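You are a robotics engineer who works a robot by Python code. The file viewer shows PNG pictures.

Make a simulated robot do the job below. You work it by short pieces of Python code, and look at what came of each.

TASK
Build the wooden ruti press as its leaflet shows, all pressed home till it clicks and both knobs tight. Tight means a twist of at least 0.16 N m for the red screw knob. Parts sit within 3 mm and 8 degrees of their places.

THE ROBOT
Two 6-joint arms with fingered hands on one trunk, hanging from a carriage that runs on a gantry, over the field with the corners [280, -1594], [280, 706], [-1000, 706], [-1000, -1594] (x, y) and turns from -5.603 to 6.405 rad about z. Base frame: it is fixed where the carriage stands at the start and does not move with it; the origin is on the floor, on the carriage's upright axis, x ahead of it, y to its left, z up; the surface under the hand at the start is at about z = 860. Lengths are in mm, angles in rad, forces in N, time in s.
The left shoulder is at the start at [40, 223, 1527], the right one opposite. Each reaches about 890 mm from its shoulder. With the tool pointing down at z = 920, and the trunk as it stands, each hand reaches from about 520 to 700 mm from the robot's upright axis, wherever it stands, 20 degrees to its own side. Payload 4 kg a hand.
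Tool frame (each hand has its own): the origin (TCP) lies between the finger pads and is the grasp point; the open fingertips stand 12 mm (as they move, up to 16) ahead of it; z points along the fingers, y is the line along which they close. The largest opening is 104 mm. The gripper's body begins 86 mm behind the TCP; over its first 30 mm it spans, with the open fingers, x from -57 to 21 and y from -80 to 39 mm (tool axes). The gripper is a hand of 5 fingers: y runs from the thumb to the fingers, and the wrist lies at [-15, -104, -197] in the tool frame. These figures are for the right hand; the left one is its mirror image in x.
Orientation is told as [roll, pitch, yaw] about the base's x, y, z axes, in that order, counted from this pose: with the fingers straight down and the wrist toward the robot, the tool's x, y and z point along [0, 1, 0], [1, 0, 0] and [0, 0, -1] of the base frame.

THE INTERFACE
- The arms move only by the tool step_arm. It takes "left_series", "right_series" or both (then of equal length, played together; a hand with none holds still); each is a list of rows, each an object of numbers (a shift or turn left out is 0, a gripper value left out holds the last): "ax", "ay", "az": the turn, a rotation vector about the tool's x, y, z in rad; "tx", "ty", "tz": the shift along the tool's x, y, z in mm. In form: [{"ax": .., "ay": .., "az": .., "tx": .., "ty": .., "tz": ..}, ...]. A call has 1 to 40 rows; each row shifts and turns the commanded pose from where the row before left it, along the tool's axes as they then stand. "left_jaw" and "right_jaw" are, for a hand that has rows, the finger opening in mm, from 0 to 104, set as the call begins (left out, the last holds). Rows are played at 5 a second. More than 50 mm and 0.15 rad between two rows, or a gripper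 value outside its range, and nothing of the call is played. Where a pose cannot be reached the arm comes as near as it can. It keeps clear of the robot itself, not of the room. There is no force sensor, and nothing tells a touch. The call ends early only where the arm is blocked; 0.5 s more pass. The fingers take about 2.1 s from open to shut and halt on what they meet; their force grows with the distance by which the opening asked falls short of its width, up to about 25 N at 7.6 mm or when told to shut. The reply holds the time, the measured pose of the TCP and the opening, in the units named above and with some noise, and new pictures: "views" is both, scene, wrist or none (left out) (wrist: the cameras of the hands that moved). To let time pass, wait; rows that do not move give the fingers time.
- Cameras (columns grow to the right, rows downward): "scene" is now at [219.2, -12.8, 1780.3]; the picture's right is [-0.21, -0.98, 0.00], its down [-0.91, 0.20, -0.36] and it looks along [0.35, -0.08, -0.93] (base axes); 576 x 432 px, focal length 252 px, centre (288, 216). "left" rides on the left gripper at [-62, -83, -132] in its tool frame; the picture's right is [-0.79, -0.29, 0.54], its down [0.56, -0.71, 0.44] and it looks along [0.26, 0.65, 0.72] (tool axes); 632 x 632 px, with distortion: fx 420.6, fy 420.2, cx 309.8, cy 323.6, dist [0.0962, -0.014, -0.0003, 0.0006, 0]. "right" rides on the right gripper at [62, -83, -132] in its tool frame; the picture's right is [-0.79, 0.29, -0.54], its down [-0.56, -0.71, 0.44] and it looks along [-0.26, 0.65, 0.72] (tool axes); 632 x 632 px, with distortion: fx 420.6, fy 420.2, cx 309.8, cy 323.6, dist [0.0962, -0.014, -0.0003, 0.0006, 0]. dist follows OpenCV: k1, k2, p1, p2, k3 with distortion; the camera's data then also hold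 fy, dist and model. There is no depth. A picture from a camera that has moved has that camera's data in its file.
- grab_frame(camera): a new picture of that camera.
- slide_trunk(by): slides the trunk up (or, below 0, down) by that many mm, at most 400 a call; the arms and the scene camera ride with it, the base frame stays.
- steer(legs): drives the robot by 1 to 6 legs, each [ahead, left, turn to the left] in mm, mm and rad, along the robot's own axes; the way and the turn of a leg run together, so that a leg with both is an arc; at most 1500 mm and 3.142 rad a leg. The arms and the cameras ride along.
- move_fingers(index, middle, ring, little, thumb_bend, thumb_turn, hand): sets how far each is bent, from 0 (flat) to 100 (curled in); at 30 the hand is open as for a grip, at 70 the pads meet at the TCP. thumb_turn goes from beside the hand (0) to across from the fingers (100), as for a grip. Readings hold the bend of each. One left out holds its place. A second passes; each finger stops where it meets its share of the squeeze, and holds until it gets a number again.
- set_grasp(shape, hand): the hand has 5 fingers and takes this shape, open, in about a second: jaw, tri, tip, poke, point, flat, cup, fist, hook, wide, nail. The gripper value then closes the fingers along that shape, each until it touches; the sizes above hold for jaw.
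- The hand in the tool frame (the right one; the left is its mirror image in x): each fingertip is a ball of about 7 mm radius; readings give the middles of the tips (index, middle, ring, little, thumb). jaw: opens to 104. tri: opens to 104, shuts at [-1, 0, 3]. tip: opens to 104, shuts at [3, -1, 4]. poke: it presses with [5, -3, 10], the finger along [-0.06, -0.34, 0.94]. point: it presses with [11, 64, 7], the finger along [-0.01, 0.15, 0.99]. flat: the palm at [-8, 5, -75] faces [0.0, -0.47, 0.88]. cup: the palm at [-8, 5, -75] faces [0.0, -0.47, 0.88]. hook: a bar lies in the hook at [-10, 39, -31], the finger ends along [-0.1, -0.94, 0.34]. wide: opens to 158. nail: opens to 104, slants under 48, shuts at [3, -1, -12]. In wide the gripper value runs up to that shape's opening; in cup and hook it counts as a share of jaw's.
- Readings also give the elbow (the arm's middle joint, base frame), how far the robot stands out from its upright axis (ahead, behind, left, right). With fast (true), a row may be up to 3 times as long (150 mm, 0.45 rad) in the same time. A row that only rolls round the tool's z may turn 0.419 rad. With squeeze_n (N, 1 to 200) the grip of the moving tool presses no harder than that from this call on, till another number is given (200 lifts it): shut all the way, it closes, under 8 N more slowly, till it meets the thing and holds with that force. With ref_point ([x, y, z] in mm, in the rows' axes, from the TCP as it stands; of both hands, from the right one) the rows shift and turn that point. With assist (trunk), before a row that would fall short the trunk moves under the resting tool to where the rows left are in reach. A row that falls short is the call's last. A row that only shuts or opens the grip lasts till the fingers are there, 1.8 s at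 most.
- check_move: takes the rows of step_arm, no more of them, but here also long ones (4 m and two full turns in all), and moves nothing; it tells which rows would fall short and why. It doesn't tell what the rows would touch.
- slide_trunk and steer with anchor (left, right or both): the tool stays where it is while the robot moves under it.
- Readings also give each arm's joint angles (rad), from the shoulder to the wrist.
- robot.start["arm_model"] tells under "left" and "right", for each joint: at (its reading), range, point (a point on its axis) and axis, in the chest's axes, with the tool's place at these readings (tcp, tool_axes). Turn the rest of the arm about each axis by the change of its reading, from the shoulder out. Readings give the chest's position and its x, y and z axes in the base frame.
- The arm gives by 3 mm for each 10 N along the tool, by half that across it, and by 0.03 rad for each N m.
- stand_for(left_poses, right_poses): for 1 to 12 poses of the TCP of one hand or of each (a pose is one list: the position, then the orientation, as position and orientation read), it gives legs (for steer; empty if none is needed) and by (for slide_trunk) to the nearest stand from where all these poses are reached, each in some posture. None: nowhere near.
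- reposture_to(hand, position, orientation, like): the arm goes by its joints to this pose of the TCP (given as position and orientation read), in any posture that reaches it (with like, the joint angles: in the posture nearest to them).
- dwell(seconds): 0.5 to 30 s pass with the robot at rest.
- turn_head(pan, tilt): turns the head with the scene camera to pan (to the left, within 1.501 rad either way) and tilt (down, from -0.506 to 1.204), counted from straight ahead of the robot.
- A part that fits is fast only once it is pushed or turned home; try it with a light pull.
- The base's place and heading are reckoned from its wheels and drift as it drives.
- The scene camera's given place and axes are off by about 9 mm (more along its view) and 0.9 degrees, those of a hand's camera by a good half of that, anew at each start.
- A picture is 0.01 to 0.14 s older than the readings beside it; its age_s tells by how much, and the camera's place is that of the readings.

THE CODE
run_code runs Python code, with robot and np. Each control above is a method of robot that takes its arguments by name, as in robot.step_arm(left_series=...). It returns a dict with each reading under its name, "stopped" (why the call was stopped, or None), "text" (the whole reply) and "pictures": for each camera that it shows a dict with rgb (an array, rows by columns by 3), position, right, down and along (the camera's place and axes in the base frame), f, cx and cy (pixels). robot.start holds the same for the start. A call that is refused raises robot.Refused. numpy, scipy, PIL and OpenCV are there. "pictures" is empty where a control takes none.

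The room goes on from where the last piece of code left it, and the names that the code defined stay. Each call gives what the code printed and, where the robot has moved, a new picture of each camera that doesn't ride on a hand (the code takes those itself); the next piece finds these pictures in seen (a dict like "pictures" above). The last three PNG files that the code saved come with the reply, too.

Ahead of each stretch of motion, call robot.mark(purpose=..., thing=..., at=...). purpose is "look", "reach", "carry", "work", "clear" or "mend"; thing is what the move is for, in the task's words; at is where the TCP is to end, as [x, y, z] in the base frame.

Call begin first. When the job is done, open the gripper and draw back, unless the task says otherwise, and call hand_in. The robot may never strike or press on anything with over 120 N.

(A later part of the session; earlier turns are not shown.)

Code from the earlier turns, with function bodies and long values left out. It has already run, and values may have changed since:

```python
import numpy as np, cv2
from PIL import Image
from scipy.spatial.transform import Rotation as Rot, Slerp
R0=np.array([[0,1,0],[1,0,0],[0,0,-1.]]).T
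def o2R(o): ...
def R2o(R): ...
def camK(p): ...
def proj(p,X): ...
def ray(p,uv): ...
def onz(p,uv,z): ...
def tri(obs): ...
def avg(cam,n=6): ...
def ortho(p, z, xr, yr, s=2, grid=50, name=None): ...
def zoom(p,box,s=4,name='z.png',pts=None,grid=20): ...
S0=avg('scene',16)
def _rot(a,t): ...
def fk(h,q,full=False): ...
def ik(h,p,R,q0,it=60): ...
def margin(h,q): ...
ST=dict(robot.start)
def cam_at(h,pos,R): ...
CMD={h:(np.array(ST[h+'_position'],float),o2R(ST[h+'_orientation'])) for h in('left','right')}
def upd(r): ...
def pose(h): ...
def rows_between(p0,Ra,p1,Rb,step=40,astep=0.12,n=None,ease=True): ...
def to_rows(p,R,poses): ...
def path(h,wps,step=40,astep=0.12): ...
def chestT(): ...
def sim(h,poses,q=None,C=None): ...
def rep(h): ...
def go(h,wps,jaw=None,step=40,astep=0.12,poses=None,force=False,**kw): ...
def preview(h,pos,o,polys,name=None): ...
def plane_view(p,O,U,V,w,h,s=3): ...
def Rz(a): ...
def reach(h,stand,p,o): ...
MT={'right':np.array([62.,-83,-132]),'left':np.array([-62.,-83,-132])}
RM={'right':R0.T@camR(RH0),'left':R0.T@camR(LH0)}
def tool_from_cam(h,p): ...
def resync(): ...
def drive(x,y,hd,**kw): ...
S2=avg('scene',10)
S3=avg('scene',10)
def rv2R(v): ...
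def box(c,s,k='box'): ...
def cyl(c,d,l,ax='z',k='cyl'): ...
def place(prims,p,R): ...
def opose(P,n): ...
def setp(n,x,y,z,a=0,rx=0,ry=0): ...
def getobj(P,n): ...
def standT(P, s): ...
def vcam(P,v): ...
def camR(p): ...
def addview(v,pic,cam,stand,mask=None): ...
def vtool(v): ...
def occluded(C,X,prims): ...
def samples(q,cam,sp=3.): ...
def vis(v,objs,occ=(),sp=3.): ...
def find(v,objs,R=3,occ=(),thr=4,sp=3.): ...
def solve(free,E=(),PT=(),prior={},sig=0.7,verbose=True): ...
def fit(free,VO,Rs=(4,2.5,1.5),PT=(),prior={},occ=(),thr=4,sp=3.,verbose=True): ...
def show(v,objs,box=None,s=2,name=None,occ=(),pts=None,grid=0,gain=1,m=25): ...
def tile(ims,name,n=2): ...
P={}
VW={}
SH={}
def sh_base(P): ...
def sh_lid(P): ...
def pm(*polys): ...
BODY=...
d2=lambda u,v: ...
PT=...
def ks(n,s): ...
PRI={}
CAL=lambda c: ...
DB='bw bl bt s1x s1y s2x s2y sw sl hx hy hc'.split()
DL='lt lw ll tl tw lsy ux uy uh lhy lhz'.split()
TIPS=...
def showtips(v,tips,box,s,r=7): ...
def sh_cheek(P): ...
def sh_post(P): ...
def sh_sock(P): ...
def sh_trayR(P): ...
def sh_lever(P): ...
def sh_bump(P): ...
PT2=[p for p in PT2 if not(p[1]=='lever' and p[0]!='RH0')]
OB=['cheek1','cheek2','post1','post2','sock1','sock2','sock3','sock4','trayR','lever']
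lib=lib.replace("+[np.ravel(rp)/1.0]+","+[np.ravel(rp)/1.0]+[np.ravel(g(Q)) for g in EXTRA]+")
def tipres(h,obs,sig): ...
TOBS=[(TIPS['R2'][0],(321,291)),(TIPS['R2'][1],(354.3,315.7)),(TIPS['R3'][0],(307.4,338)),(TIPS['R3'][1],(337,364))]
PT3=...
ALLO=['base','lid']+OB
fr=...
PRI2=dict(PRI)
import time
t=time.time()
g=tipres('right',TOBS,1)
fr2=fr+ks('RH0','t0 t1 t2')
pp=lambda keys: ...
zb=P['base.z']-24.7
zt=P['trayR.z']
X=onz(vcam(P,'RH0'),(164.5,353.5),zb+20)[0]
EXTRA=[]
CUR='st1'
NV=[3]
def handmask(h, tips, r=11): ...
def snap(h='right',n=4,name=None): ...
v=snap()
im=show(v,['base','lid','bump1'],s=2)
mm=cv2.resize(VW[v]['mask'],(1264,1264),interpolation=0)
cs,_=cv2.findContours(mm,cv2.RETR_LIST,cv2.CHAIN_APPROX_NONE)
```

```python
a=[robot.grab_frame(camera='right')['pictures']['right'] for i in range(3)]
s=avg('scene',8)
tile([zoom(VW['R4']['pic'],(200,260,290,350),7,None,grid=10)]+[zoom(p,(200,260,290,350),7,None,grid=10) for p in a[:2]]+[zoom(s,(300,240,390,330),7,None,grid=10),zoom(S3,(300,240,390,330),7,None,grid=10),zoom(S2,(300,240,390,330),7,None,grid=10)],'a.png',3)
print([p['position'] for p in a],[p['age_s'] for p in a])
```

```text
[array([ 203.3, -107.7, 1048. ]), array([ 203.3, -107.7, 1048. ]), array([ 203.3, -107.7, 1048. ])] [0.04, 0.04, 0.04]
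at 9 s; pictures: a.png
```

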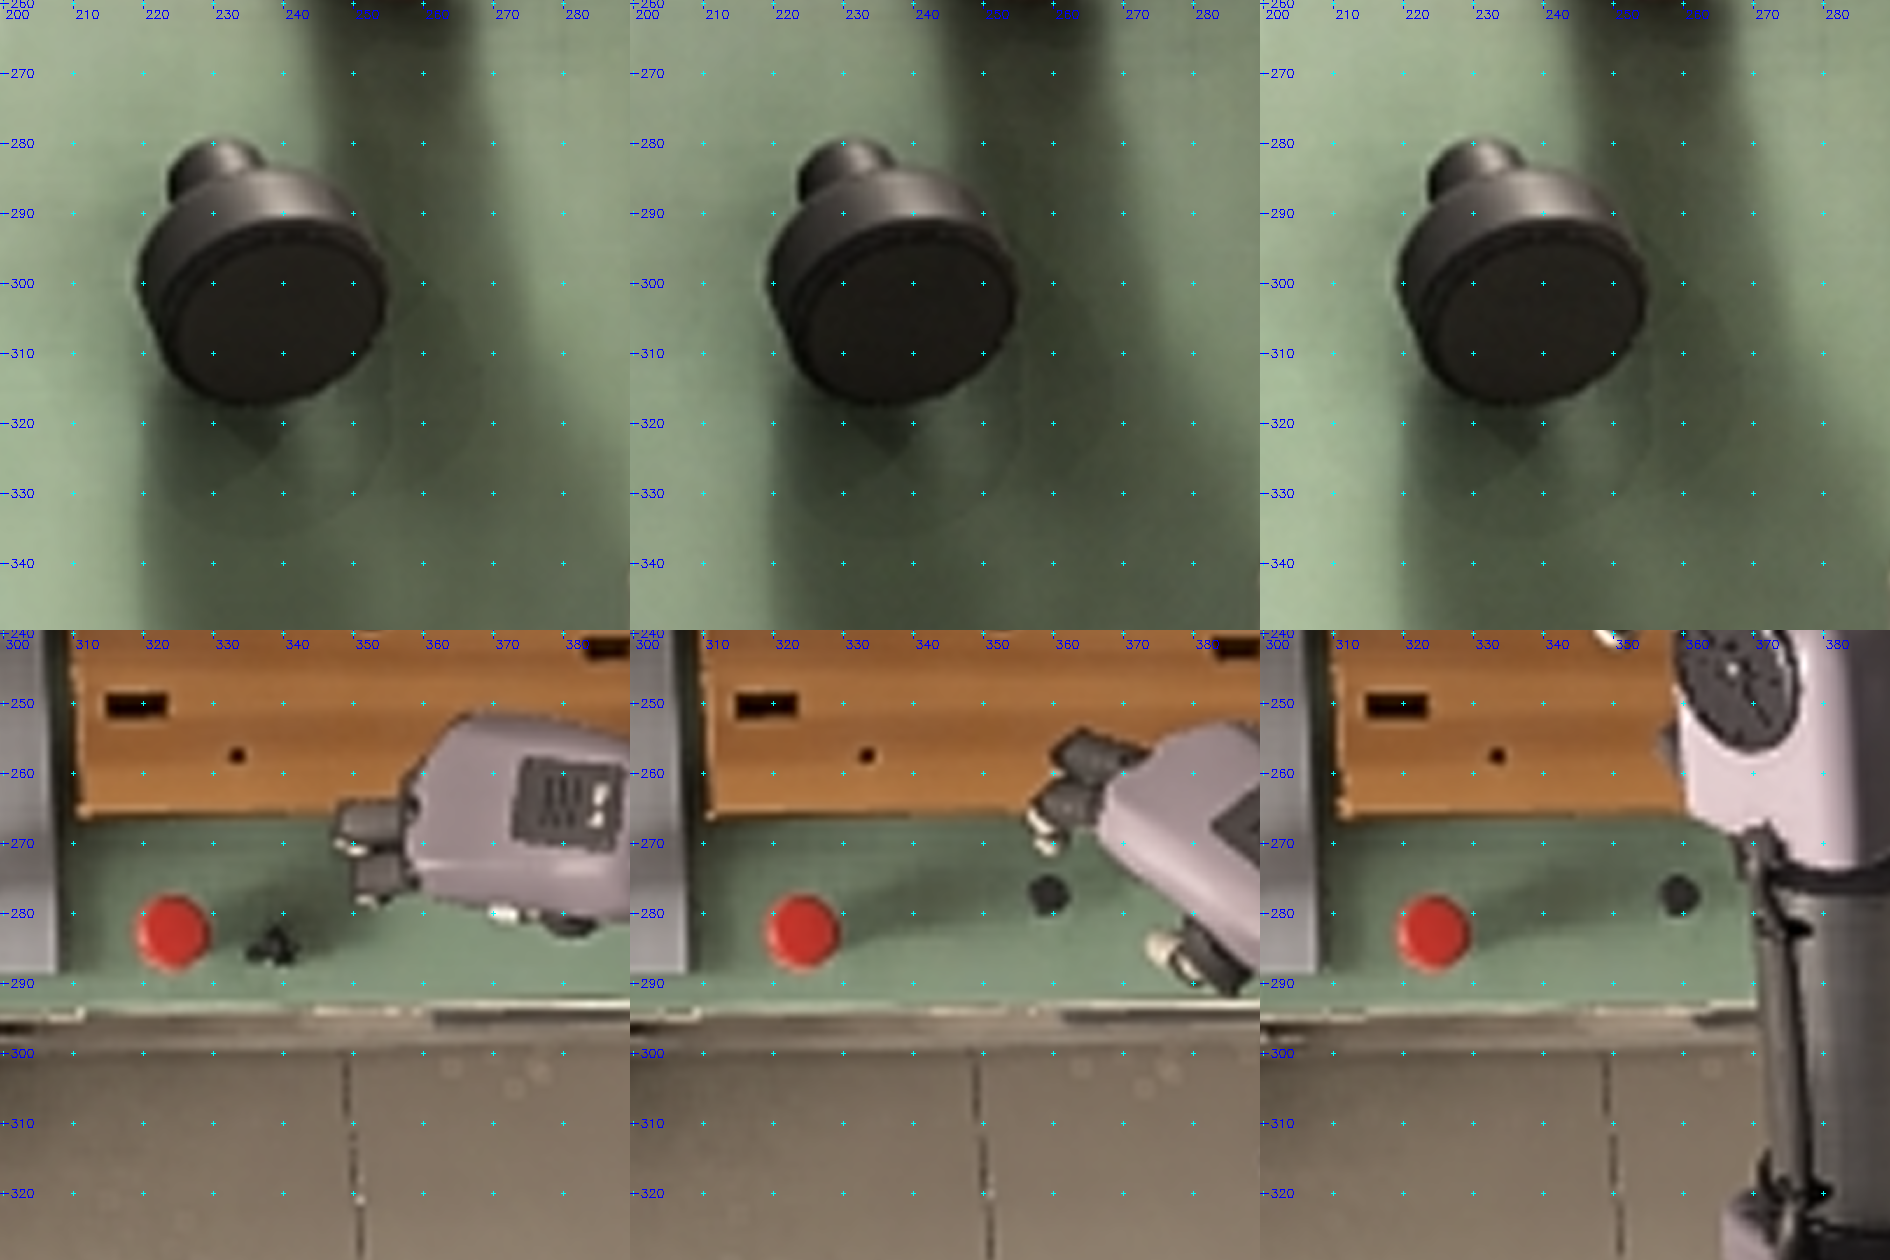

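```python
def avg(cam,n=1): return robot.grab_frame(camera=cam)['pictures'][cam]
def sh_knob(P): return [cyl((0,0,P['nl']+P['nh']/2),P['nd'],P['nh']),cyl((0,0,P['nl']/2),P['ns'],P['nl'])]
def sh_disc(P): return [cyl((0,0,-P['dt']/2),P['dd'],P['dt'])]
SH.update(knob=sh_knob,disc=sh_disc); P.update(nl=16,nh=12,nd=32,ns=16,dd=150,dt=8)
for v in('R2','R3'): pass
EXTRA=[tipres('right',TOBS,1.5)]
PRI2.update(PRI)
VT=lambda *vs:sum([ks(v,'t0 t1 t2') for v in vs],[])
fr2=fr+VT('RH0','R1','R2','R3','R4')
fit(fr2,{v:ALLO for v in('RH0','R1','R2','R3','R4')},Rs=(3,1.5),PT=PT+PT2+PT3,prior=PRI2,sp=4,verbose=False)
pp(CAL('right')+VT('RH0','R1','R2','R3','R4')+ks('base','x y z a')+ks('trayR','x y z')+ks('st0','x y a')+['bw','bt']); print(EXTRA[0](P)*1.5)
EXTRA=[]
fit(fr2,{v:ALLO for v in('RH0','R1','R2','R3','R4')},Rs=(1.5,),PT=PT+PT2+PT3,prior=PRI2,sp=4,verbose=False)
pp(CAL('right')+VT('RH0','R1','R2','R3','R4')+ks('base','x y z a')+ks('trayR','x y z')+ks('st0','x y a')+['bw','bt']); print(tipres('right',TOBS,1)(P))
```

```text
right.t0=1.22  right.t1=1.56  right.t2=1.56  right.r0=-0.00944  right.r1=0.005077  right.r2=-0.002981  RH0.t0=-0.8427  RH0.t1=0.9195  RH0.t2=-1.46  R1.t0=0.08541  R1.t1=-0.05127  R1.t2=-0.1169  R2.t0=0.1311  R2.t1=-0.02462  R2.t2=-0.459  R3.t0=-0.1692  R3.t1=0.4503  R3.t2=0.5757  R4.t0=0.02853  R4.t1=-0.2485  R4.t2=-0.2381  base.x=419.49  base.y=-33.92  base.z=888.76  base.a=-0.0005397  trayR.x=416.45  trayR.y=-352.88  trayR.z=868.88  st0.x=-0.3265  st0.y=1.13  st0.a=-0.0003375  bw=189.20  bt=24.71
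[[-0.3511649  -0.55924466]
 [ 0.23874163 -1.2676238 ]
 [-0.4301161   1.3214157 ]
 [ 1.93831819 -0.43034697]]
right.t0=-0.7311  right.t1=2.70  right.t2=2.39  right.r0=-0.009554  right.r1=0.005201  right.r2=-0.003084  RH0.t0=-0.8056  RH0.t1=0.6214  RH0.t2=-1.28  R1.t0=0.07715  R1.t1=-0.0448  R1.t2=0.1196  R2.t0=0.1223  R2.t1=-0.3175  R2.t2=-0.3167  R3.t0=-0.0284  R3.t1=0.1713  R3.t2=0.6311  R4.t0=-0.03691  R4.t1=0.05858  R4.t2=-0.2127  base.x=418.67  base.y=-34.14  base.z=886.58  base.a=-0.0005228  trayR.x=415.65  trayR.y=-353.16  trayR.z=866.71  st0.x=-0.3953  st0.y=0.5759  st0.a=-0.0003555  bw=189.29  bt=24.72
[[ 3.80875493 -3.12674836]
 [ 4.41557256 -3.65432559]
 [ 4.02241807 -1.23567254]
 [ 6.45787134 -2.83153469]]
at 9 s; pictures: none, as the robot has not moved
```

```python
P.update(bw=190,bl=284,hx=70,hy=70,hc=0,s1x=45,s1y=115,s2x=22,s2y=-115,lw=170,ll=170,tw=70,lsy=0)
FIX='bw bl hx hy hc s1x s1y s2x s2y lw ll tw lsy'.split()
fr2=[k for k in fr2 if k not in FIX]
for v in('R1','R2','R3','R4'):
    for i in range(3): PRI2[v+'.t%d'%i]=PRI[v+'.t%d'%i]=(0,0.8)
EXTRA=[tipres('right',TOBS,2.5)]
fit(fr2,{v:ALLO for v in('RH0','R1','R2','R3','R4')},Rs=(1.5,),PT=PT+PT2+PT3,prior=PRI2,sp=4,verbose=False)
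pp(CAL('right')+VT('RH0','R1','R2','R3','R4')+ks('base','x y z a')+ks('trayR','x y z')+ks('st0','x y a')+['bt','lt']); print(tipres('right',TOBS,1)(P)); EXTRA=[]
zb=P['base.z']-P['bt']; zt=P['trayR.z']; P.update(md=17.5,mh=7.5,ml=10)
c=vcam(P,'R4'); X=onz(c,(238,304.5),zb+9)[0]; Y=onz(c,(230,286),zb+9)[0]; print(X,Y)
d=(X-Y)/np.linalg.norm(X-Y); rv=np.cross([0,0,1],d)*np.pi/2; Xs=X-7.5*d; setp('bump1',*Xs,0,rv[0],rv[1])
Xa=onz(vcam(P,'R3'),d2(214,475),zb+28)[0]; setp('knob1',Xa[0],Xa[1],zb)
Xa=onz(vcam(P,'R3'),d2(131,112),zt+28)[0]; setp('knob2',Xa[0],Xa[1],zt)
fit(ks('knob1','x y')+ks('knob2','x y')+['nl','nh','nd','ns'],{'R3':['knob1','knob2'],'R4':['knob1','knob2']},Rs=(8,5,3,1.5),sp=2)
fit(ks('bump1','x y z rx ry')+['ml','mh','md'],{'R4':['bump1']},Rs=(3,2,1.2),sp=2,thr=3,prior={'bump1.z':(zb+8.8,0.3),'md':(17.5,0.3)})
p,R=opose(P,'bump1'); print(p,R[:,2],zb)
addview('S2',S2,'scene','st1'); addview('S3',S3,'scene','st1'); addview('S0',S0,'scene','st0'); addview('S4',s,'scene','st1')
fit(CAL('scene'),{'S0':['base','lid'],'S3':['lid','base'],'S4':['lid']},Rs=(6,4,2,1.2),prior=PRI,sp=2)
tile([show('R4',['bump1'],'auto',600,gain=1.6,m=10),show('R4',['knob1','knob2'],'auto',600,m=10),show('R3',['knob1','knob2'],'auto',600,m=10),show('S4',['bump1','knob1','knob2','base'],(280,220,380,320),6)],'a.png')
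```

```text
right.t0=1.14  right.t1=1.67  right.t2=1.83  right.r0=-0.009162  right.r1=0.004862  right.r2=-0.003392  RH0.t0=-0.4652  RH0.t1=0.6061  RH0.t2=-1.02  R1.t0=0.07839  R1.t1=-0.05323  R1.t2=0.2173  R2.t0=0.2636  R2.t1=0.1236  R2.t2=-0.2198  R3.t0=-0.3399  R3.t1=0.2961  R3.t2=0.3478  R4.t0=0.07235  R4.t1=-0.4635  R4.t2=-0.6978  base.x=420.29  base.y=-33.91  base.z=887.56  base.a=3.334e-05  trayR.x=417.78  trayR.y=-353.38  trayR.z=867.77  st0.x=0.05656  st0.y=0.6154  st0.a=-0.000678  bt=24.74  lt=23.30
[[-0.05438134 -0.70300282]
 [ 0.56687872 -1.35769319]
 [-0.15741417  1.222374  ]
 [ 2.24666837 -0.47485422]]
[265.24264937  17.57151945 871.82262244] [259.02710475  26.75687774 871.82262244]
edges {'R4': (262, 0.41), 'R3': (251, 0.37)} pts 
knob1.x=270.24(0.07)  knob1.y=69.22(0.12)  knob2.x=295.75(0.10)  knob2.y=183.04(0.20)  nl=16.58(0.17)  nh=12.41(0.16)  nd=31.03(0.10)  ns=17.75(0.17)
edges {'R4': (104, 0.27)} pts 
bump1.x=262.69(0.16)  bump1.y=22.49(0.28)  bump1.z=871.60(0.30)  bump1.rx=1.2140(0.0078)  bump1.ry=0.5311(0.0190)  ml=1135.50(4038.27)  mh=7.03(0.24)  md=17.26(0.16)
[262.68584754  22.49283568 871.60199308] [ 0.38878913 -0.88864595  0.24321058] 862.8226224386676
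edges {'S0': (421, 0.2), 'S3': (434, 0.27), 'S4': (165, 0.3)} pts 
scene.t0=-2.31(2.47)  scene.t1=-10.95(3.24)  scene.t2=3.75(0.76)  scene.r0=-0.0114(0.0037)  scene.r1=-0.0007(0.0027)  scene.r2=0.0093(0.0008)
at 9 s; pictures: a.png
```

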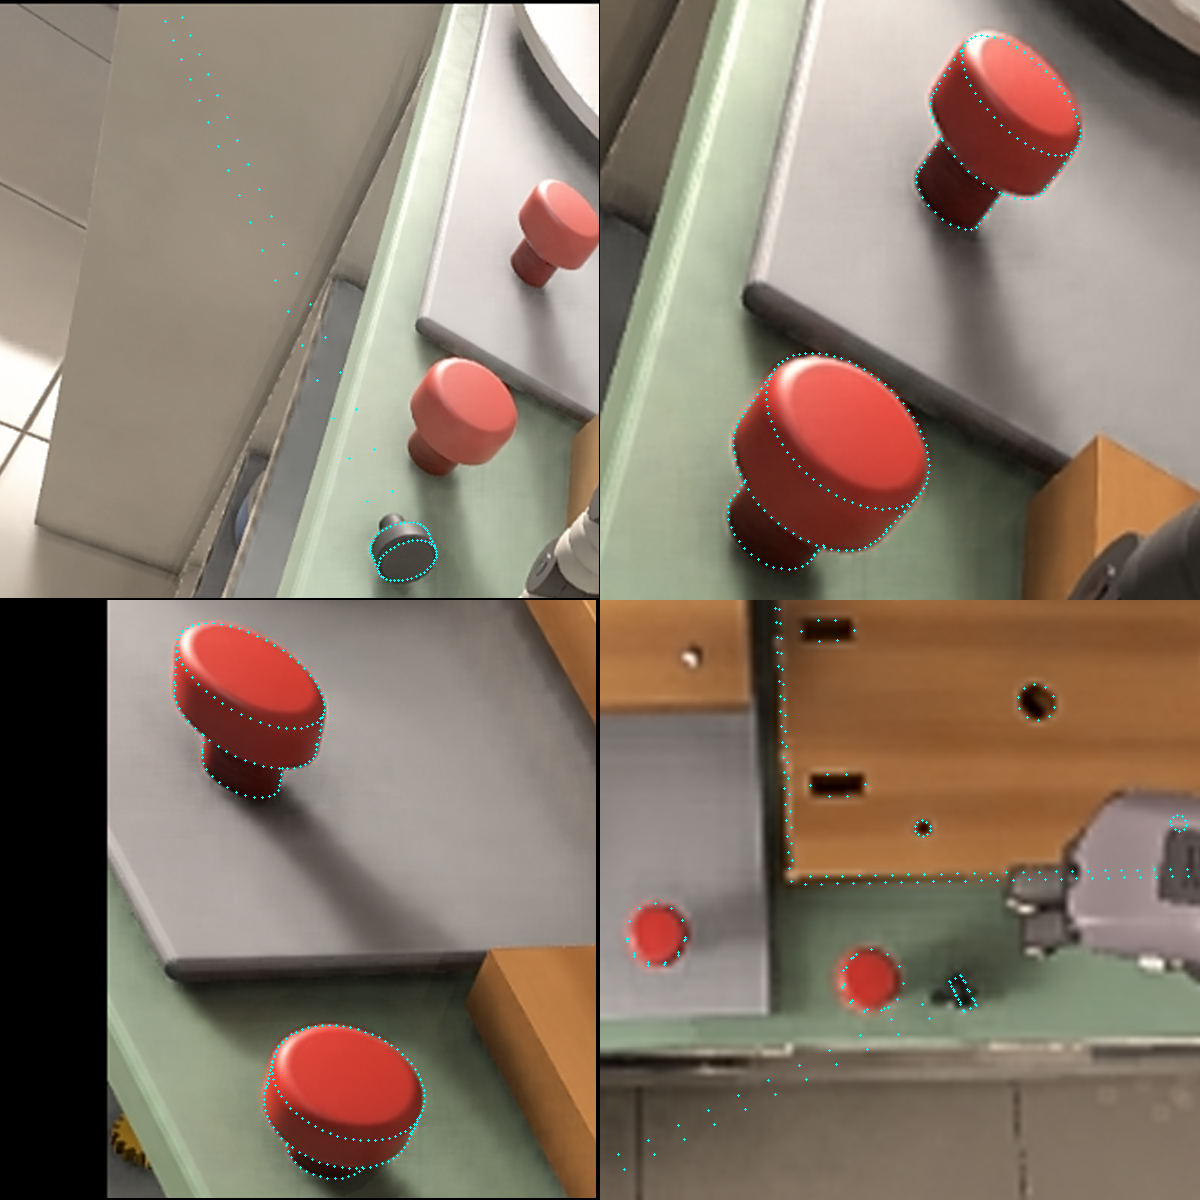

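```python
P['ml']=14; P['bump3.z']=zt+7.5
X=onz(vcam(P,'R1'),(234.5,454.5),zt+7.5)[0]; P['bump3.x'],P['bump3.y']=X[:2]
fit(ks('bump3','x y')+['ml'],{'R1':['bump3']},Rs=(3,2,1.2),sp=1.5,thr=2,prior={'ml':(14,2)})
fit(ks('bump1','x y z rx ry')+['ml','mh','md'],{'R4':['bump1'],'S4':['bump1']},Rs=(3,2,1.2),sp=1.5,thr=3,prior={'bump1.z':(zb+8.4,0.4),'md':(17.5,0.3),'ml':(P['ml'],1),'mh':(7.3,0.4)})
p,R=opose(P,'bump1'); print(p,R[:,2],'stem tip low',(p-R[:,2]*P['ml'])[2]-4*np.sqrt(1-R[2,2]**2)-zb)
tile([show('R4',['bump1'],'auto',600,gain=1.6,m=10),show('S4',['bump1'],'auto',600,m=6),show('R1',['bump3'],'auto',600,gain=1.8,m=8)],'a.png',3)
```

```text
edges {'R1': (92, 0.17)} pts 
bump3.x=542.52(0.18)  bump3.y=-196.66(0.12)  ml=10.95(0.60)
edges {'R4': (142, 0.25), 'S4': (25, 0.47)} pts 
bump1.x=263.18(0.16)  bump1.y=22.29(0.31)  bump1.z=871.02(0.37)  bump1.rx=1.1679(0.0123)  bump1.ry=0.4509(0.0185)  ml=9.48(0.36)  mh=7.22(0.19)  md=17.20(0.14)
[263.18354725  22.28973075 871.01890116] [ 0.34201578 -0.88586154  0.3134877 ] stem tip low 1.4272896380120983
at 9 s; pictures: a.png
```

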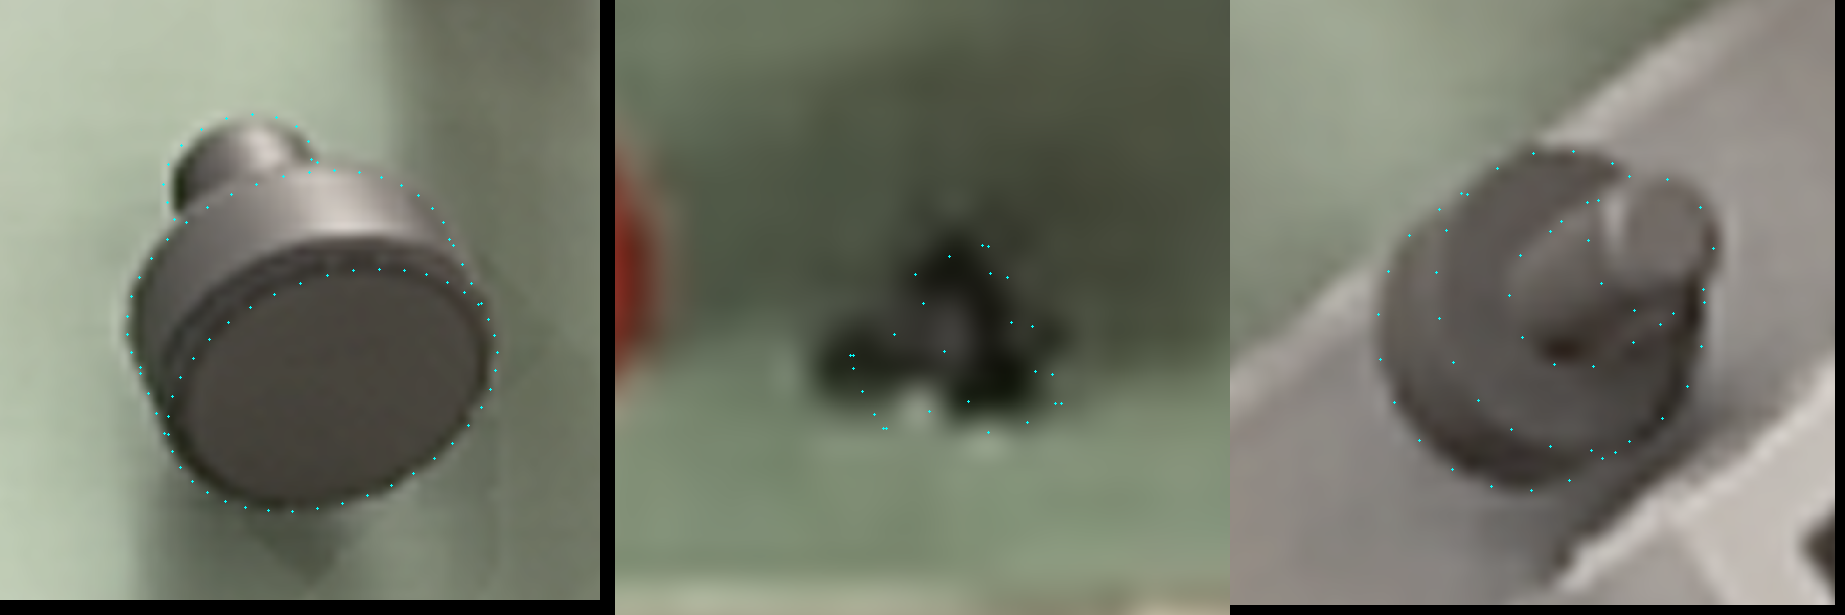

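```python
def Ry(a): return _rot(np.array([0,1.,0]),a)
def Rx(a): return _rot(np.array([1.,0,0]),a)
def TR(yaw,ty=0,tx=0): return Rz(yaw)@R0@Ry(ty)@Rx(tx)
OFF={'right':np.zeros(3),'left':np.zeros(3)}   # true - commanded
def snap(h='right',name=None,reloc=None):
    NV[0]+=1; v=h[0].upper()+str(NV[0]); pic=avg(h)
    if h=='scene': addview(v,pic,h,CUR); return v
    addview(v,pic,h,CUR,handmask(h,ST[h+'_fingertips'])); VW[v]['tips']=np.array(ST[h+'_fingertips']); VW[v]['cmd']=CMD[h]; VW[v]['read']=pose(h)
    for i in range(3): PRI[v+'.t%d'%i]=(0,0.7)
    p,R=vtool(v); print(v,'tool',p.round(2),'true-cmd',(p-CMD[h][0]).round(2),Rot.from_matrix(R@CMD[h][1].T).as_rotvec().round(4),'tips',VW[v]['tips'][[0,1,4]].tolist())
    if name: Image.fromarray(pic['rgb']).resize((1264,1264),Image.LANCZOS).save(name)
    return v
def vtool(v):
    V=VW[v]; p,R=tool_from_cam(V['cam'],V['pic']); p=p+np.array([P.get(v+'.t%d'%i,0) for i in range(3)]); Rs,ts=standT(P,V['stand']); return Rs@p+ts,Rs@R
P['ml']=11
p,R=opose(P,'bump1'); Hc=p+R[:,2]*3.7; az=np.arctan2(-R[1,2],-R[0,2]); print(Hc,az)
Rg=TR(az-np.pi/2,np.radians(22)); pg=Hc-Rg@np.array([3,-1,4.])
robot.mark(purpose='reach',thing='black bumper lying on its side',at=pg.round().tolist())
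upd(robot.set_grasp(shape='tip',hand='right')); print(ST['right_fingertips'],ST['right_bend'])
go('right',[(pg+[0,-5,30],Rg)],jaw=34,step=20)
v=snap()
tile([show(v,['base','bump1','knob1'],s=1.4),show(v,['bump1'],'auto',884,gain=1.5,m=40)],'a.png')
```

```text
[264.44900565  19.01204306 872.17880566] 1.939247730130249
[[11.1, 57.0, 2.8], [-10.0, -4.6, -43.0], [-25.7, -7.1, -55.0], [-42.2, -9.8, -62.0], [0.1, -59.3, 0.8]] [32.0, 91.0, 95.0, 96.0, 35.0, 98.0]
right pos [267.3  11.1 903.9] ori [ 0.383 -0.002  0.363] d [ 0.4  0.7 -0.9] da [-0.    -0.002 -0.005] w 33.0 t 12.2 chest [-39.3, 150.3, 1458.4]
R5 tool [267.65  10.25 904.25] true-cmd [ 0.72 -0.13 -0.51] [ 0.0009 -0.0018 -0.0072] tips [[7.7, 22.8, 5.2], [-9.9, -4.1, -47.1], [0.0, -24.6, 2.4]]
at 12 s; pictures: scene, a.png
```

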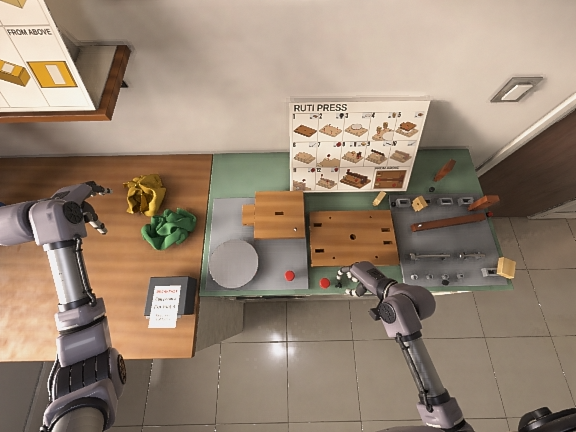

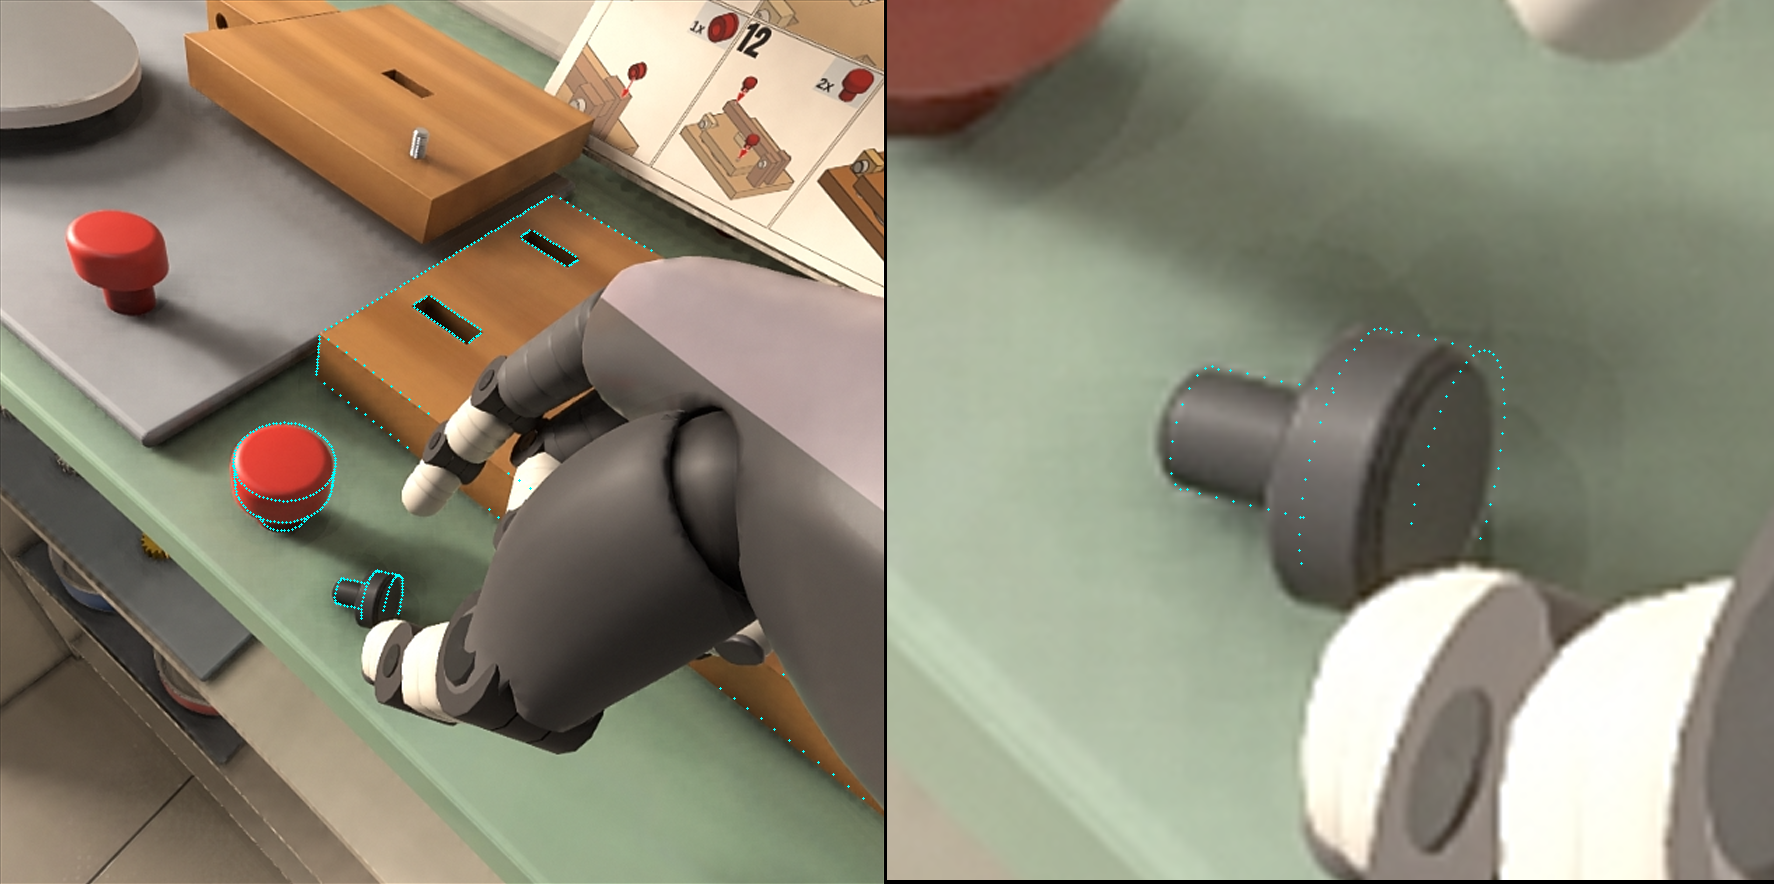

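```python
lib=lib.replace("out.append((np.c_[np.cos(t),np.sin(t),np.full(n,z)],np.c_[-np.sin(t),np.cos(t),0*t]))",
"""kp=((o[2]*z>h[2])!=(np.cos(t)*o[0]+np.sin(t)*o[1]>h[0])) if k=='scyl' else np.ones(n,bool)
        out.append((np.c_[np.cos(t),np.sin(t),np.full(n,z)][kp],np.c_[-np.sin(t),np.cos(t),0*t][kp]))""").replace("elif k in('cyl','side'):\n        if k=='cyl':","elif k in('cyl','side','scyl'):\n        if k!='side':").replace("not in('box','cyl','obox','ocyl')","not in('box','cyl','scyl','obox','ocyl')")
lib=lib.replace("V=VW[v]; p,R=tool_from_cam(V['cam'],V['pic']); Rs","V=VW[v]; p,R=tool_from_cam(V['cam'],V['pic']); p=p+np.array([P.get(v+'.t%d'%i,0) for i in range(3)]); Rs")
exec(lib)
def sh_bump(P): return [cyl((0,0,P['mh']/2),P['md'],P['mh'],k='scyl'),cyl((0,0,-P['ml']/2),P['ms'],P['ml'],k='scyl'),cyl((0,0,P['mh']-1+0.4),P['mf'],2,k='ring')]
def sh_knob(P): return [cyl((0,0,P['nl']+P['nh']/2),P['nd'],P['nh'],k='scyl'),cyl((0,0,P['nl']/2),P['ns'],P['nl'],k='scyl')]
SH.update(bump=sh_bump,knob=sh_knob); P.update(ms=7.6,mf=15)
PRI2.update(PRI)
EXTRA=[tipres('right',TOBS,2.5)]
fr3=CAL('right')+VT('R1','R2','R3','R4','R5')+ks('base','x y z a')+ks('lid','x y z a')+ks('st0','x y a')+['bt','lt']
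fit(fr3,{v:['base','lid'] for v in('R1','R2','R3','R4','R5')},Rs=(2.5,1.5),prior=PRI2,sp=3,verbose=False)
pp(fr3); print(tipres('right',TOBS,1)(P)); EXTRA=[]
zb=P['base.z']-P['bt']
P['bump1.y']+=1.5
fit(ks('knob1','x y z')+ks('knob2','x y z')+['nl','nh','nd','ns'],{v:['knob1','knob2'] for v in('R3','R4','R5')},Rs=(3,1.5),sp=2)
fit(ks('bump1','x y z rx ry')+['ml','mh','md','ms','mf'],{'R4':['bump1'],'R5':['bump1']},Rs=(4,3,2,1.2),sp=1.5,thr=3,prior={'md':(17.5,0.5),'ml':(11,1),'mh':(7.3,0.5),'mf':(15,1)})
p,R=opose(P,'bump1'); print(p,R[:,2],'stem tip low',(p-R[:,2]*P['ml'])[2]-3.8*np.sqrt(1-R[2,2]**2)-zb,'rim low',p[2]-P['md']/2*np.sqrt(1-R[2,2]**2)-zb)
tile([show('R4',['bump1'],'auto',600,gain=1.6,m=10),show('R5',['bump1'],'auto',600,m=10,gain=1.6),show('R5',['knob1'],'auto',600,m=8)],'a.png',3)
```

```text
right.t0=0.7186  right.t1=0.7702  right.t2=0.5126  right.r0=-0.01206  right.r1=0.007537  right.r2=0.0003866  R1.t0=-0.0642  R1.t1=-0.03775  R1.t2=0.4094  R2.t0=0.5032  R2.t1=-0.6964  R2.t2=0.0004231  R3.t0=-0.786  R3.t1=0.1289  R3.t2=0.4658  R4.t0=-0.4312  R4.t1=-0.05325  R4.t2=-0.5718  R5.t0=0.5958  R5.t1=0.5041  R5.t2=-0.2326  base.x=419.03  base.y=-34.65  base.z=888.86  base.a=-0.005172  lid.x=505.47  lid.y=212.42  lid.z=904.32  lid.a=-0.008969  st0.x=-0.903  st0.y=-0.5305  st0.a=-0.0005063  bt=24.81  lt=23.34
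[[-0.49643234  0.10712247]
 [-0.04066007 -0.88708687]
 [-0.24852006  1.91187628]
 [ 1.98902967 -0.12776114]]
edges {'R4': (229, 0.18), 'R5': (254, 0.15), 'R3': (216, 0.16)} pts 
knob1.x=270.02(0.08)  knob1.y=70.25(0.11)  knob1.z=862.19(0.21)  knob2.x=294.75(0.15)  knob2.y=181.04(0.31)  knob2.z=870.20(0.28)  nl=17.29(0.15)  nh=12.16(0.12)  nd=31.23(0.07)  ns=17.39(0.13)
edges {'R4': (163, 0.25), 'R5': (148, 0.18)} pts 
bump1.x=263.25(0.08)  bump1.y=24.18(0.12)  bump1.z=869.55(0.16)  bump1.rx=1.1342(0.0080)  bump1.ry=0.3303(0.0098)  ml=10.75(0.21)  mh=7.38(0.13)  md=16.99(0.13)  ms=7.78(0.15)  mf=15.88(0.18)
[263.24734372  24.18076125 869.5537755 ] [ 0.25867429 -0.88819409  0.37973526] stem tip low -2.097548530486506 rim low -2.357482602193045
at 12 s; pictures: a.png
```

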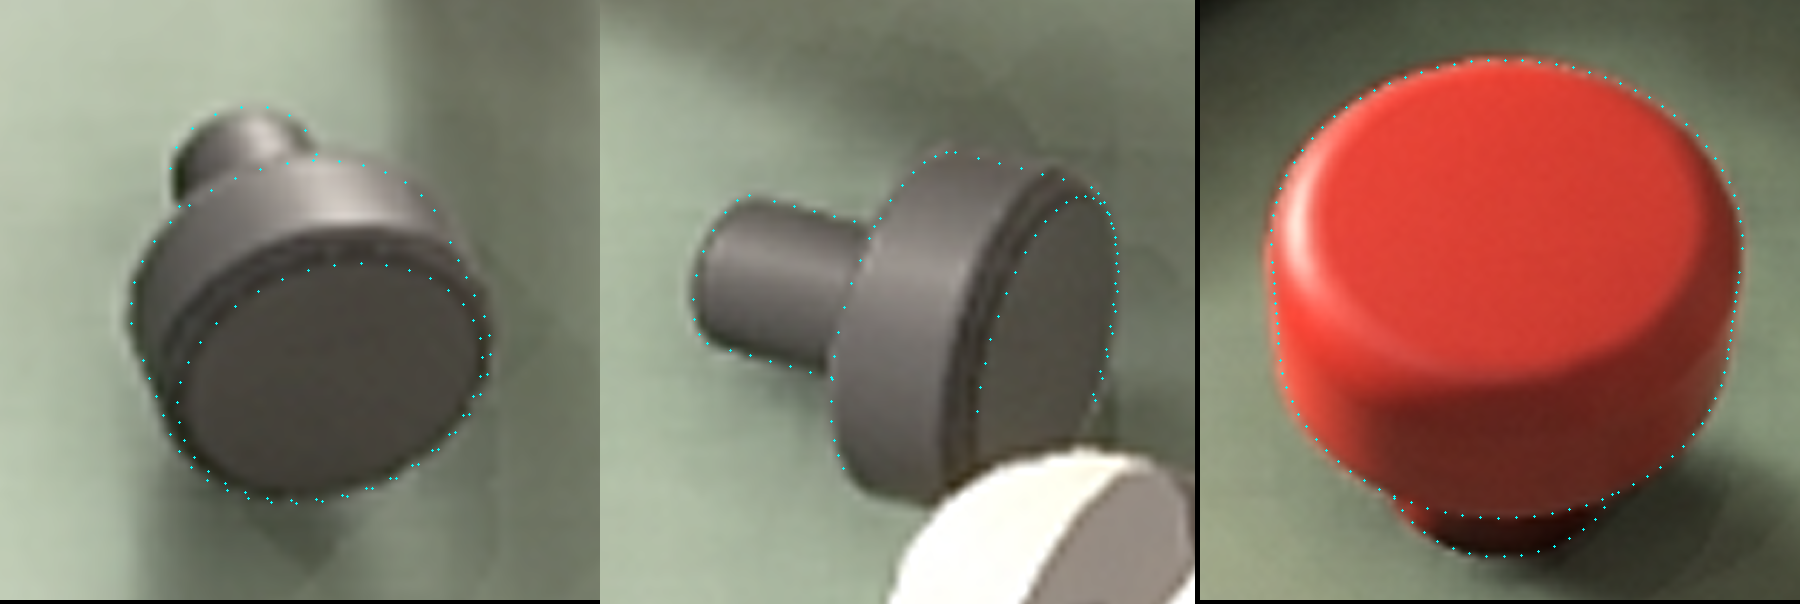

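```python
lib=lib.replace("q['_R']=R\n","q['_R']=R\n    if c+'.f' in P: q['f']=p['f']+P[c+'.f']; q['fy']=p.get('fy',p['f'])+P[c+'.f']; q['cx']=p['cx']+P.get(c+'.cx',0); q['cy']=p['cy']+P.get(c+'.cy',0)\n"); exec(lib)
Pk=dict(P)
VS=('R1','R2','R3','R4','R5'); VR=lambda *vs:sum([ks(v,'r0 r1 r2') for v in vs],[])
for v in VW:
    for i in range(3): PRI[v+'.r%d'%i]=(0,0.003); PRI[v+'.t%d'%i]=(0,1.0)
EXTRA=[tipres('right',TOBS,2.5)]
fr4=fr3+VR(*VS)+ks('knob1','x y z')+ks('knob2','x y z')
VO={v:['base','lid','knob1','knob2'] for v in VS}
fit(fr4,VO,Rs=(1.5,),prior=PRI,sp=3)
P.update({'right.f':0,'right.cx':0,'right.cy':0})
fit(fr4+ks('right','f cx cy'),VO,Rs=(1.5,),prior=PRI,sp=3); EXTRA=[]
```

```text
edges {'R1': (343, 0.14), 'R2': (663, 0.13), 'R4': (397, 0.2), 'R5': (785, 0.18), 'R3': (736, 0.13)} pts 
right.t0=1.33(0.67)  right.t1=1.43(0.69)  right.t2=0.16(2.03)  right.r0=-0.0085(0.0024)  right.r1=0.0042(0.0024)  right.r2=-0.0045(0.0031)  R1.t0=-0.00(0.96)  R1.t1=0.07(0.95)  R1.t2=0.71(0.64)  R2.t0=0.28(0.63)  R2.t1=-0.38(0.64)  R2.t2=-0.30(0.55)  R3.t0=-0.52(0.54)  R3.t1=-0.03(0.63)  R3.t2=0.45(0.49)  R4.t0=-0.62(0.67)  R4.t1=-0.13(0.76)  R4.t2=-0.81(0.50)  R5.t0=0.86(0.56)  R5.t1=0.46(0.58)  R5.t2=-0.04(0.54)  base.x=419.15(1.36)  base.y=-34.06(0.95)  base.z=889.05(1.59)  base.a=0.0015(0.0043)  lid.x=503.79(1.76)  lid.y=213.59(1.12)  lid.z=904.53(1.60)  lid.a=-0.0015(0.0043)  st0.x=-0.03(1.46)  st0.y=0.66(1.25)  st0.a=-0.0005(0.0026)  bt=24.82(0.12)  lt=23.29(0.08)  R1.r0=-0.0007(0.0017)  R1.r1=-0.0006(0.0022)  R1.r2=-0.0002(0.0024)  R2.r0=0.0016(0.0015)  R2.r1=0.0000(0.0016)  R2.r2=0.0014(0.0015)  R3.r0=0.0002(0.0014)  R3.r1=-0.0000(0.0015)  R3.r2=-0.0002(0.0015)  R4.r0=0.0001(0.0014)  R4.r1=-0.0012(0.0015)  R4.r2=-0.0003(0.0015)  R5.r0=-0.0009(0.0015)  R5.r1=0.0022(0.0018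)  R5.r2=0.0004(0.0015)  knob1.x=269.45(1.45)  knob1.y=69.87(0.96)  knob1.z=862.32(1.61)  knob2.x=293.37(1.69)  knob2.y=180.73(1.01)  knob2.z=870.47(1.63)
edges {'R1': (343, 0.12), 'R2': (662, 0.13), 'R4': (398, 0.2), 'R5': (785, 0.18), 'R3': (735, 0.12)} pts 
right.t0=1.52(0.69)  right.t1=1.21(0.71)  right.t2=0.42(2.04)  right.r0=-0.0097(0.0026)  right.r1=0.0030(0.0027)  right.r2=-0.0046(0.0031)  R1.t0=0.03(0.96)  R1.t1=0.10(0.95)  R1.t2=0.53(0.66)  R2.t0=0.44(0.68)  R2.t1=-0.23(0.65)  R2.t2=-0.39(0.56)  R3.t0=-0.39(0.54)  R3.t1=-0.24(0.65)  R3.t2=0.50(0.49)  R4.t0=-0.79(0.68)  R4.t1=-0.22(0.77)  R4.t2=-0.66(0.52)  R5.t0=0.71(0.59)  R5.t1=0.59(0.59)  R5.t2=0.02(0.55)  base.x=418.78(1.37)  base.y=-34.38(0.96)  base.z=889.86(1.71)  base.a=0.0013(0.0043)  lid.x=503.29(1.77)  lid.y=213.15(1.15)  lid.z=905.50(1.71)  lid.a=-0.0015(0.0043)  st0.x=0.31(1.51)  st0.y=0.92(1.25)  st0.a=-0.0009(0.0026)  bt=24.83(0.12)  lt=23.29(0.08)  R1.r0=-0.0013(0.0017)  R1.r1=-0.0010(0.0022)  R1.r2=-0.0005(0.0024)  R2.r0=0.0014(0.0016)  R2.r1=-0.0001(0.0017)  R2.r2=0.0013(0.0015)  R3.r0=0.0007(0.0014)  R3.r1=0.0007(0.0015)  R3.r2=-0.0000(0.0015)  R4.r0=-0.0001(0.0014)  R4.r1=-0.0007(0.0015)  R4.r2=0.0001(0.0015)  R5.r0=-0.0009(0.0015)  R5.r1=0.0021(0.0018)  R5.r2=0.0003(0.0015)  knob1.x=269.13(1.46)  knob1.y=69.63(0.97)  knob1.z=863.04(1.70)  knob2.x=292.99(1.69)  knob2.y=180.46(1.02)  knob2.z=871.29(1.72)  right.f=-1.94(1.01)  right.cx=-0.75(0.69)  right.cy=0.25(0.58)
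at 12 s; pictures: none, as the robot has not moved
```

```python
for k in ks('right','f cx cy'): P.pop(k)
EXTRA=[tipres('right',TOBS,2.5)]; fit(fr4,VO,Rs=(1.5,),prior=PRI,sp=3,verbose=False); EXTRA=[]
def vtool(v):
    h=VW[v]['cam']; c=vcam(P,v)
    Rm=RM[h]@rv2R([P.get(h+'.r%d'%i,0) for i in range(3)]); tm=MT[h]+RM[h]@np.array([P.get(h+'.t%d'%i,0) for i in range(3)])
    R=camR(c)@Rm.T; return c['position']-R@tm,R
KNOWN=['base','lid','knob1','knob2']
LAST={}
def snap(h='right',reloc=True,objs=None,Rs=(4,2,1.3),occ=()):
    NV[0]+=1; v=h[0].upper()+str(NV[0]); pic=avg(h)
    if h=='scene': addview(v,pic,h,CUR); return v
    addview(v,pic,h,CUR,handmask(h,ST[h+'_fingertips'])); VW[v]['tips']=np.array(ST[h+'_fingertips']); VW[v]['cmd']=CMD[h]; VW[v]['read']=pose(h)
    for i in range(3): PRI[v+'.t%d'%i]=(0,0.8); PRI[v+'.r%d'%i]=(0,0.0018)
    if reloc: relo(v,objs,Rs,occ)
    LAST[h]=v; tell(v); return v
def relo(v,objs=None,Rs=(4,2,1.3),occ=()):
    objs=objs or KNOWN
    fit(VT(v)+VR(v),{v:objs},Rs=Rs,prior=PRI,occ=occ,verbose=False)
    E=find(v,objs,2,occ); r=np.concatenate([((proj(vcam(P,v),(lambda q:q['c']+(e['u']*q['h'])@q['R'].T)(getobj(P,e['n'])[e['i']]))-e['m'])*e['nr']).sum(1) for e in E]) if E else [9]
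    print(' reloc n=%d med=%.2f'%(len(r),np.median(np.abs(r))),np.round([P[k] for k in VT(v)],2),np.round([P[k] for k in VR(v)],4))
def tell(v):
    p,R=vtool(v); c=VW[v]['cmd']
    print(v,'tool',p.round(2),'true-cmd',(p-c[0]).round(2),Rot.from_matrix(R@c[1].T).as_rotvec().round(4),'tips',VW[v]['tips'][[0,1,4]].tolist())
def W2C(h,p,R,v=None):
    v=v or LAST[h]; pt,Rt=vtool(v); pc,Rc=VW[v]['cmd']
    return np.array(p,float)+(pc-pt),Rc@Rt.T@R
def gow(h,wps,**kw): return go(h,[(*W2C(h,w[0],w[1]),*w[2:]) for w in wps],**kw)
LAST['right']='R5'
fit(ks('bump1','x y z rx ry'),{'R4':['bump1'],'R5':['bump1']},Rs=(2,1.2),sp=1.5,thr=3)
def frame(u,z):
    u=np.array(u,float)/np.linalg.norm(u); z=np.array(z,float); z=z-u*(z@u); z/=np.linalg.norm(z); return np.c_[np.cross(u,z),u,z]
PU=np.array([7,32.3,2.3]); PC=np.array([3.5,-0.9,4.0])
p,R=opose(P,'bump1'); Hc=p+R[:,2]*3.7; sd=-R[:,2]*[1,1,0]; sd/=np.linalg.norm(sd); t=np.radians(22)
Rg=frame(np.cross(sd,[0,0,1]),sd*np.sin(t)+np.array([0,0,-1])*np.cos(t))@frame(PU,[0,0,1]).T
pg=Hc-Rg@PC; print(Hc,pg,R2o(Rg),P['knob1.z'])
gow('right',[(pg+[0,0,12],Rg,20),(pg+[0,0,0.7],Rg,6)],jaw=28)
v=snap()
def tipsdraw(v):
    p,R=vtool(v); return proj(vcam(P,v),p+VW[v]['tips'][[0,1,4]]@R.T)
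tile([show(v,['base','bump1','knob1'],s=1.4),show(v,['bump1'],'auto',884,gain=1.5,m=50,pts=tipsdraw(v))],'a.png')
```

```text
edges {'R4': (160, 0.34), 'R5': (149, 0.21)} pts 
bump1.x=262.97(0.08)  bump1.y=23.60(0.07)  bump1.z=869.69(0.16)  bump1.rx=1.1222(0.0068)  bump1.ry=0.3425(0.0081)
[263.96265384  20.33198422 871.12666491] [265.24361978  15.65557006 873.48256746] [0.38957196 0.01643451 0.07250308] 862.1709226577427
right pos [264.2  16.2 873.1] ori [0.393 0.016 0.08 ] d [ 0.3  0.8 -2. ] da [ 0.002 -0.     0.001] w 26.0 t 13.5 chest [-39.3, 150.3, 1458.3]
 reloc n=635 med=0.13 [-0.37  0.11 -0.15] [-0.0022  0.0016 -0.0012]
R6 tool [264.42  14.88 873.5 ] true-cmd [ 0.52 -0.51 -1.56] [0.002 0.003 0.   ] tips [[6.6, 20.7, 5.3], [-9.9, -4.1, -47.1], [-0.2, -21.9, 3.3]]
at 14 s; pictures: scene, a.png
```

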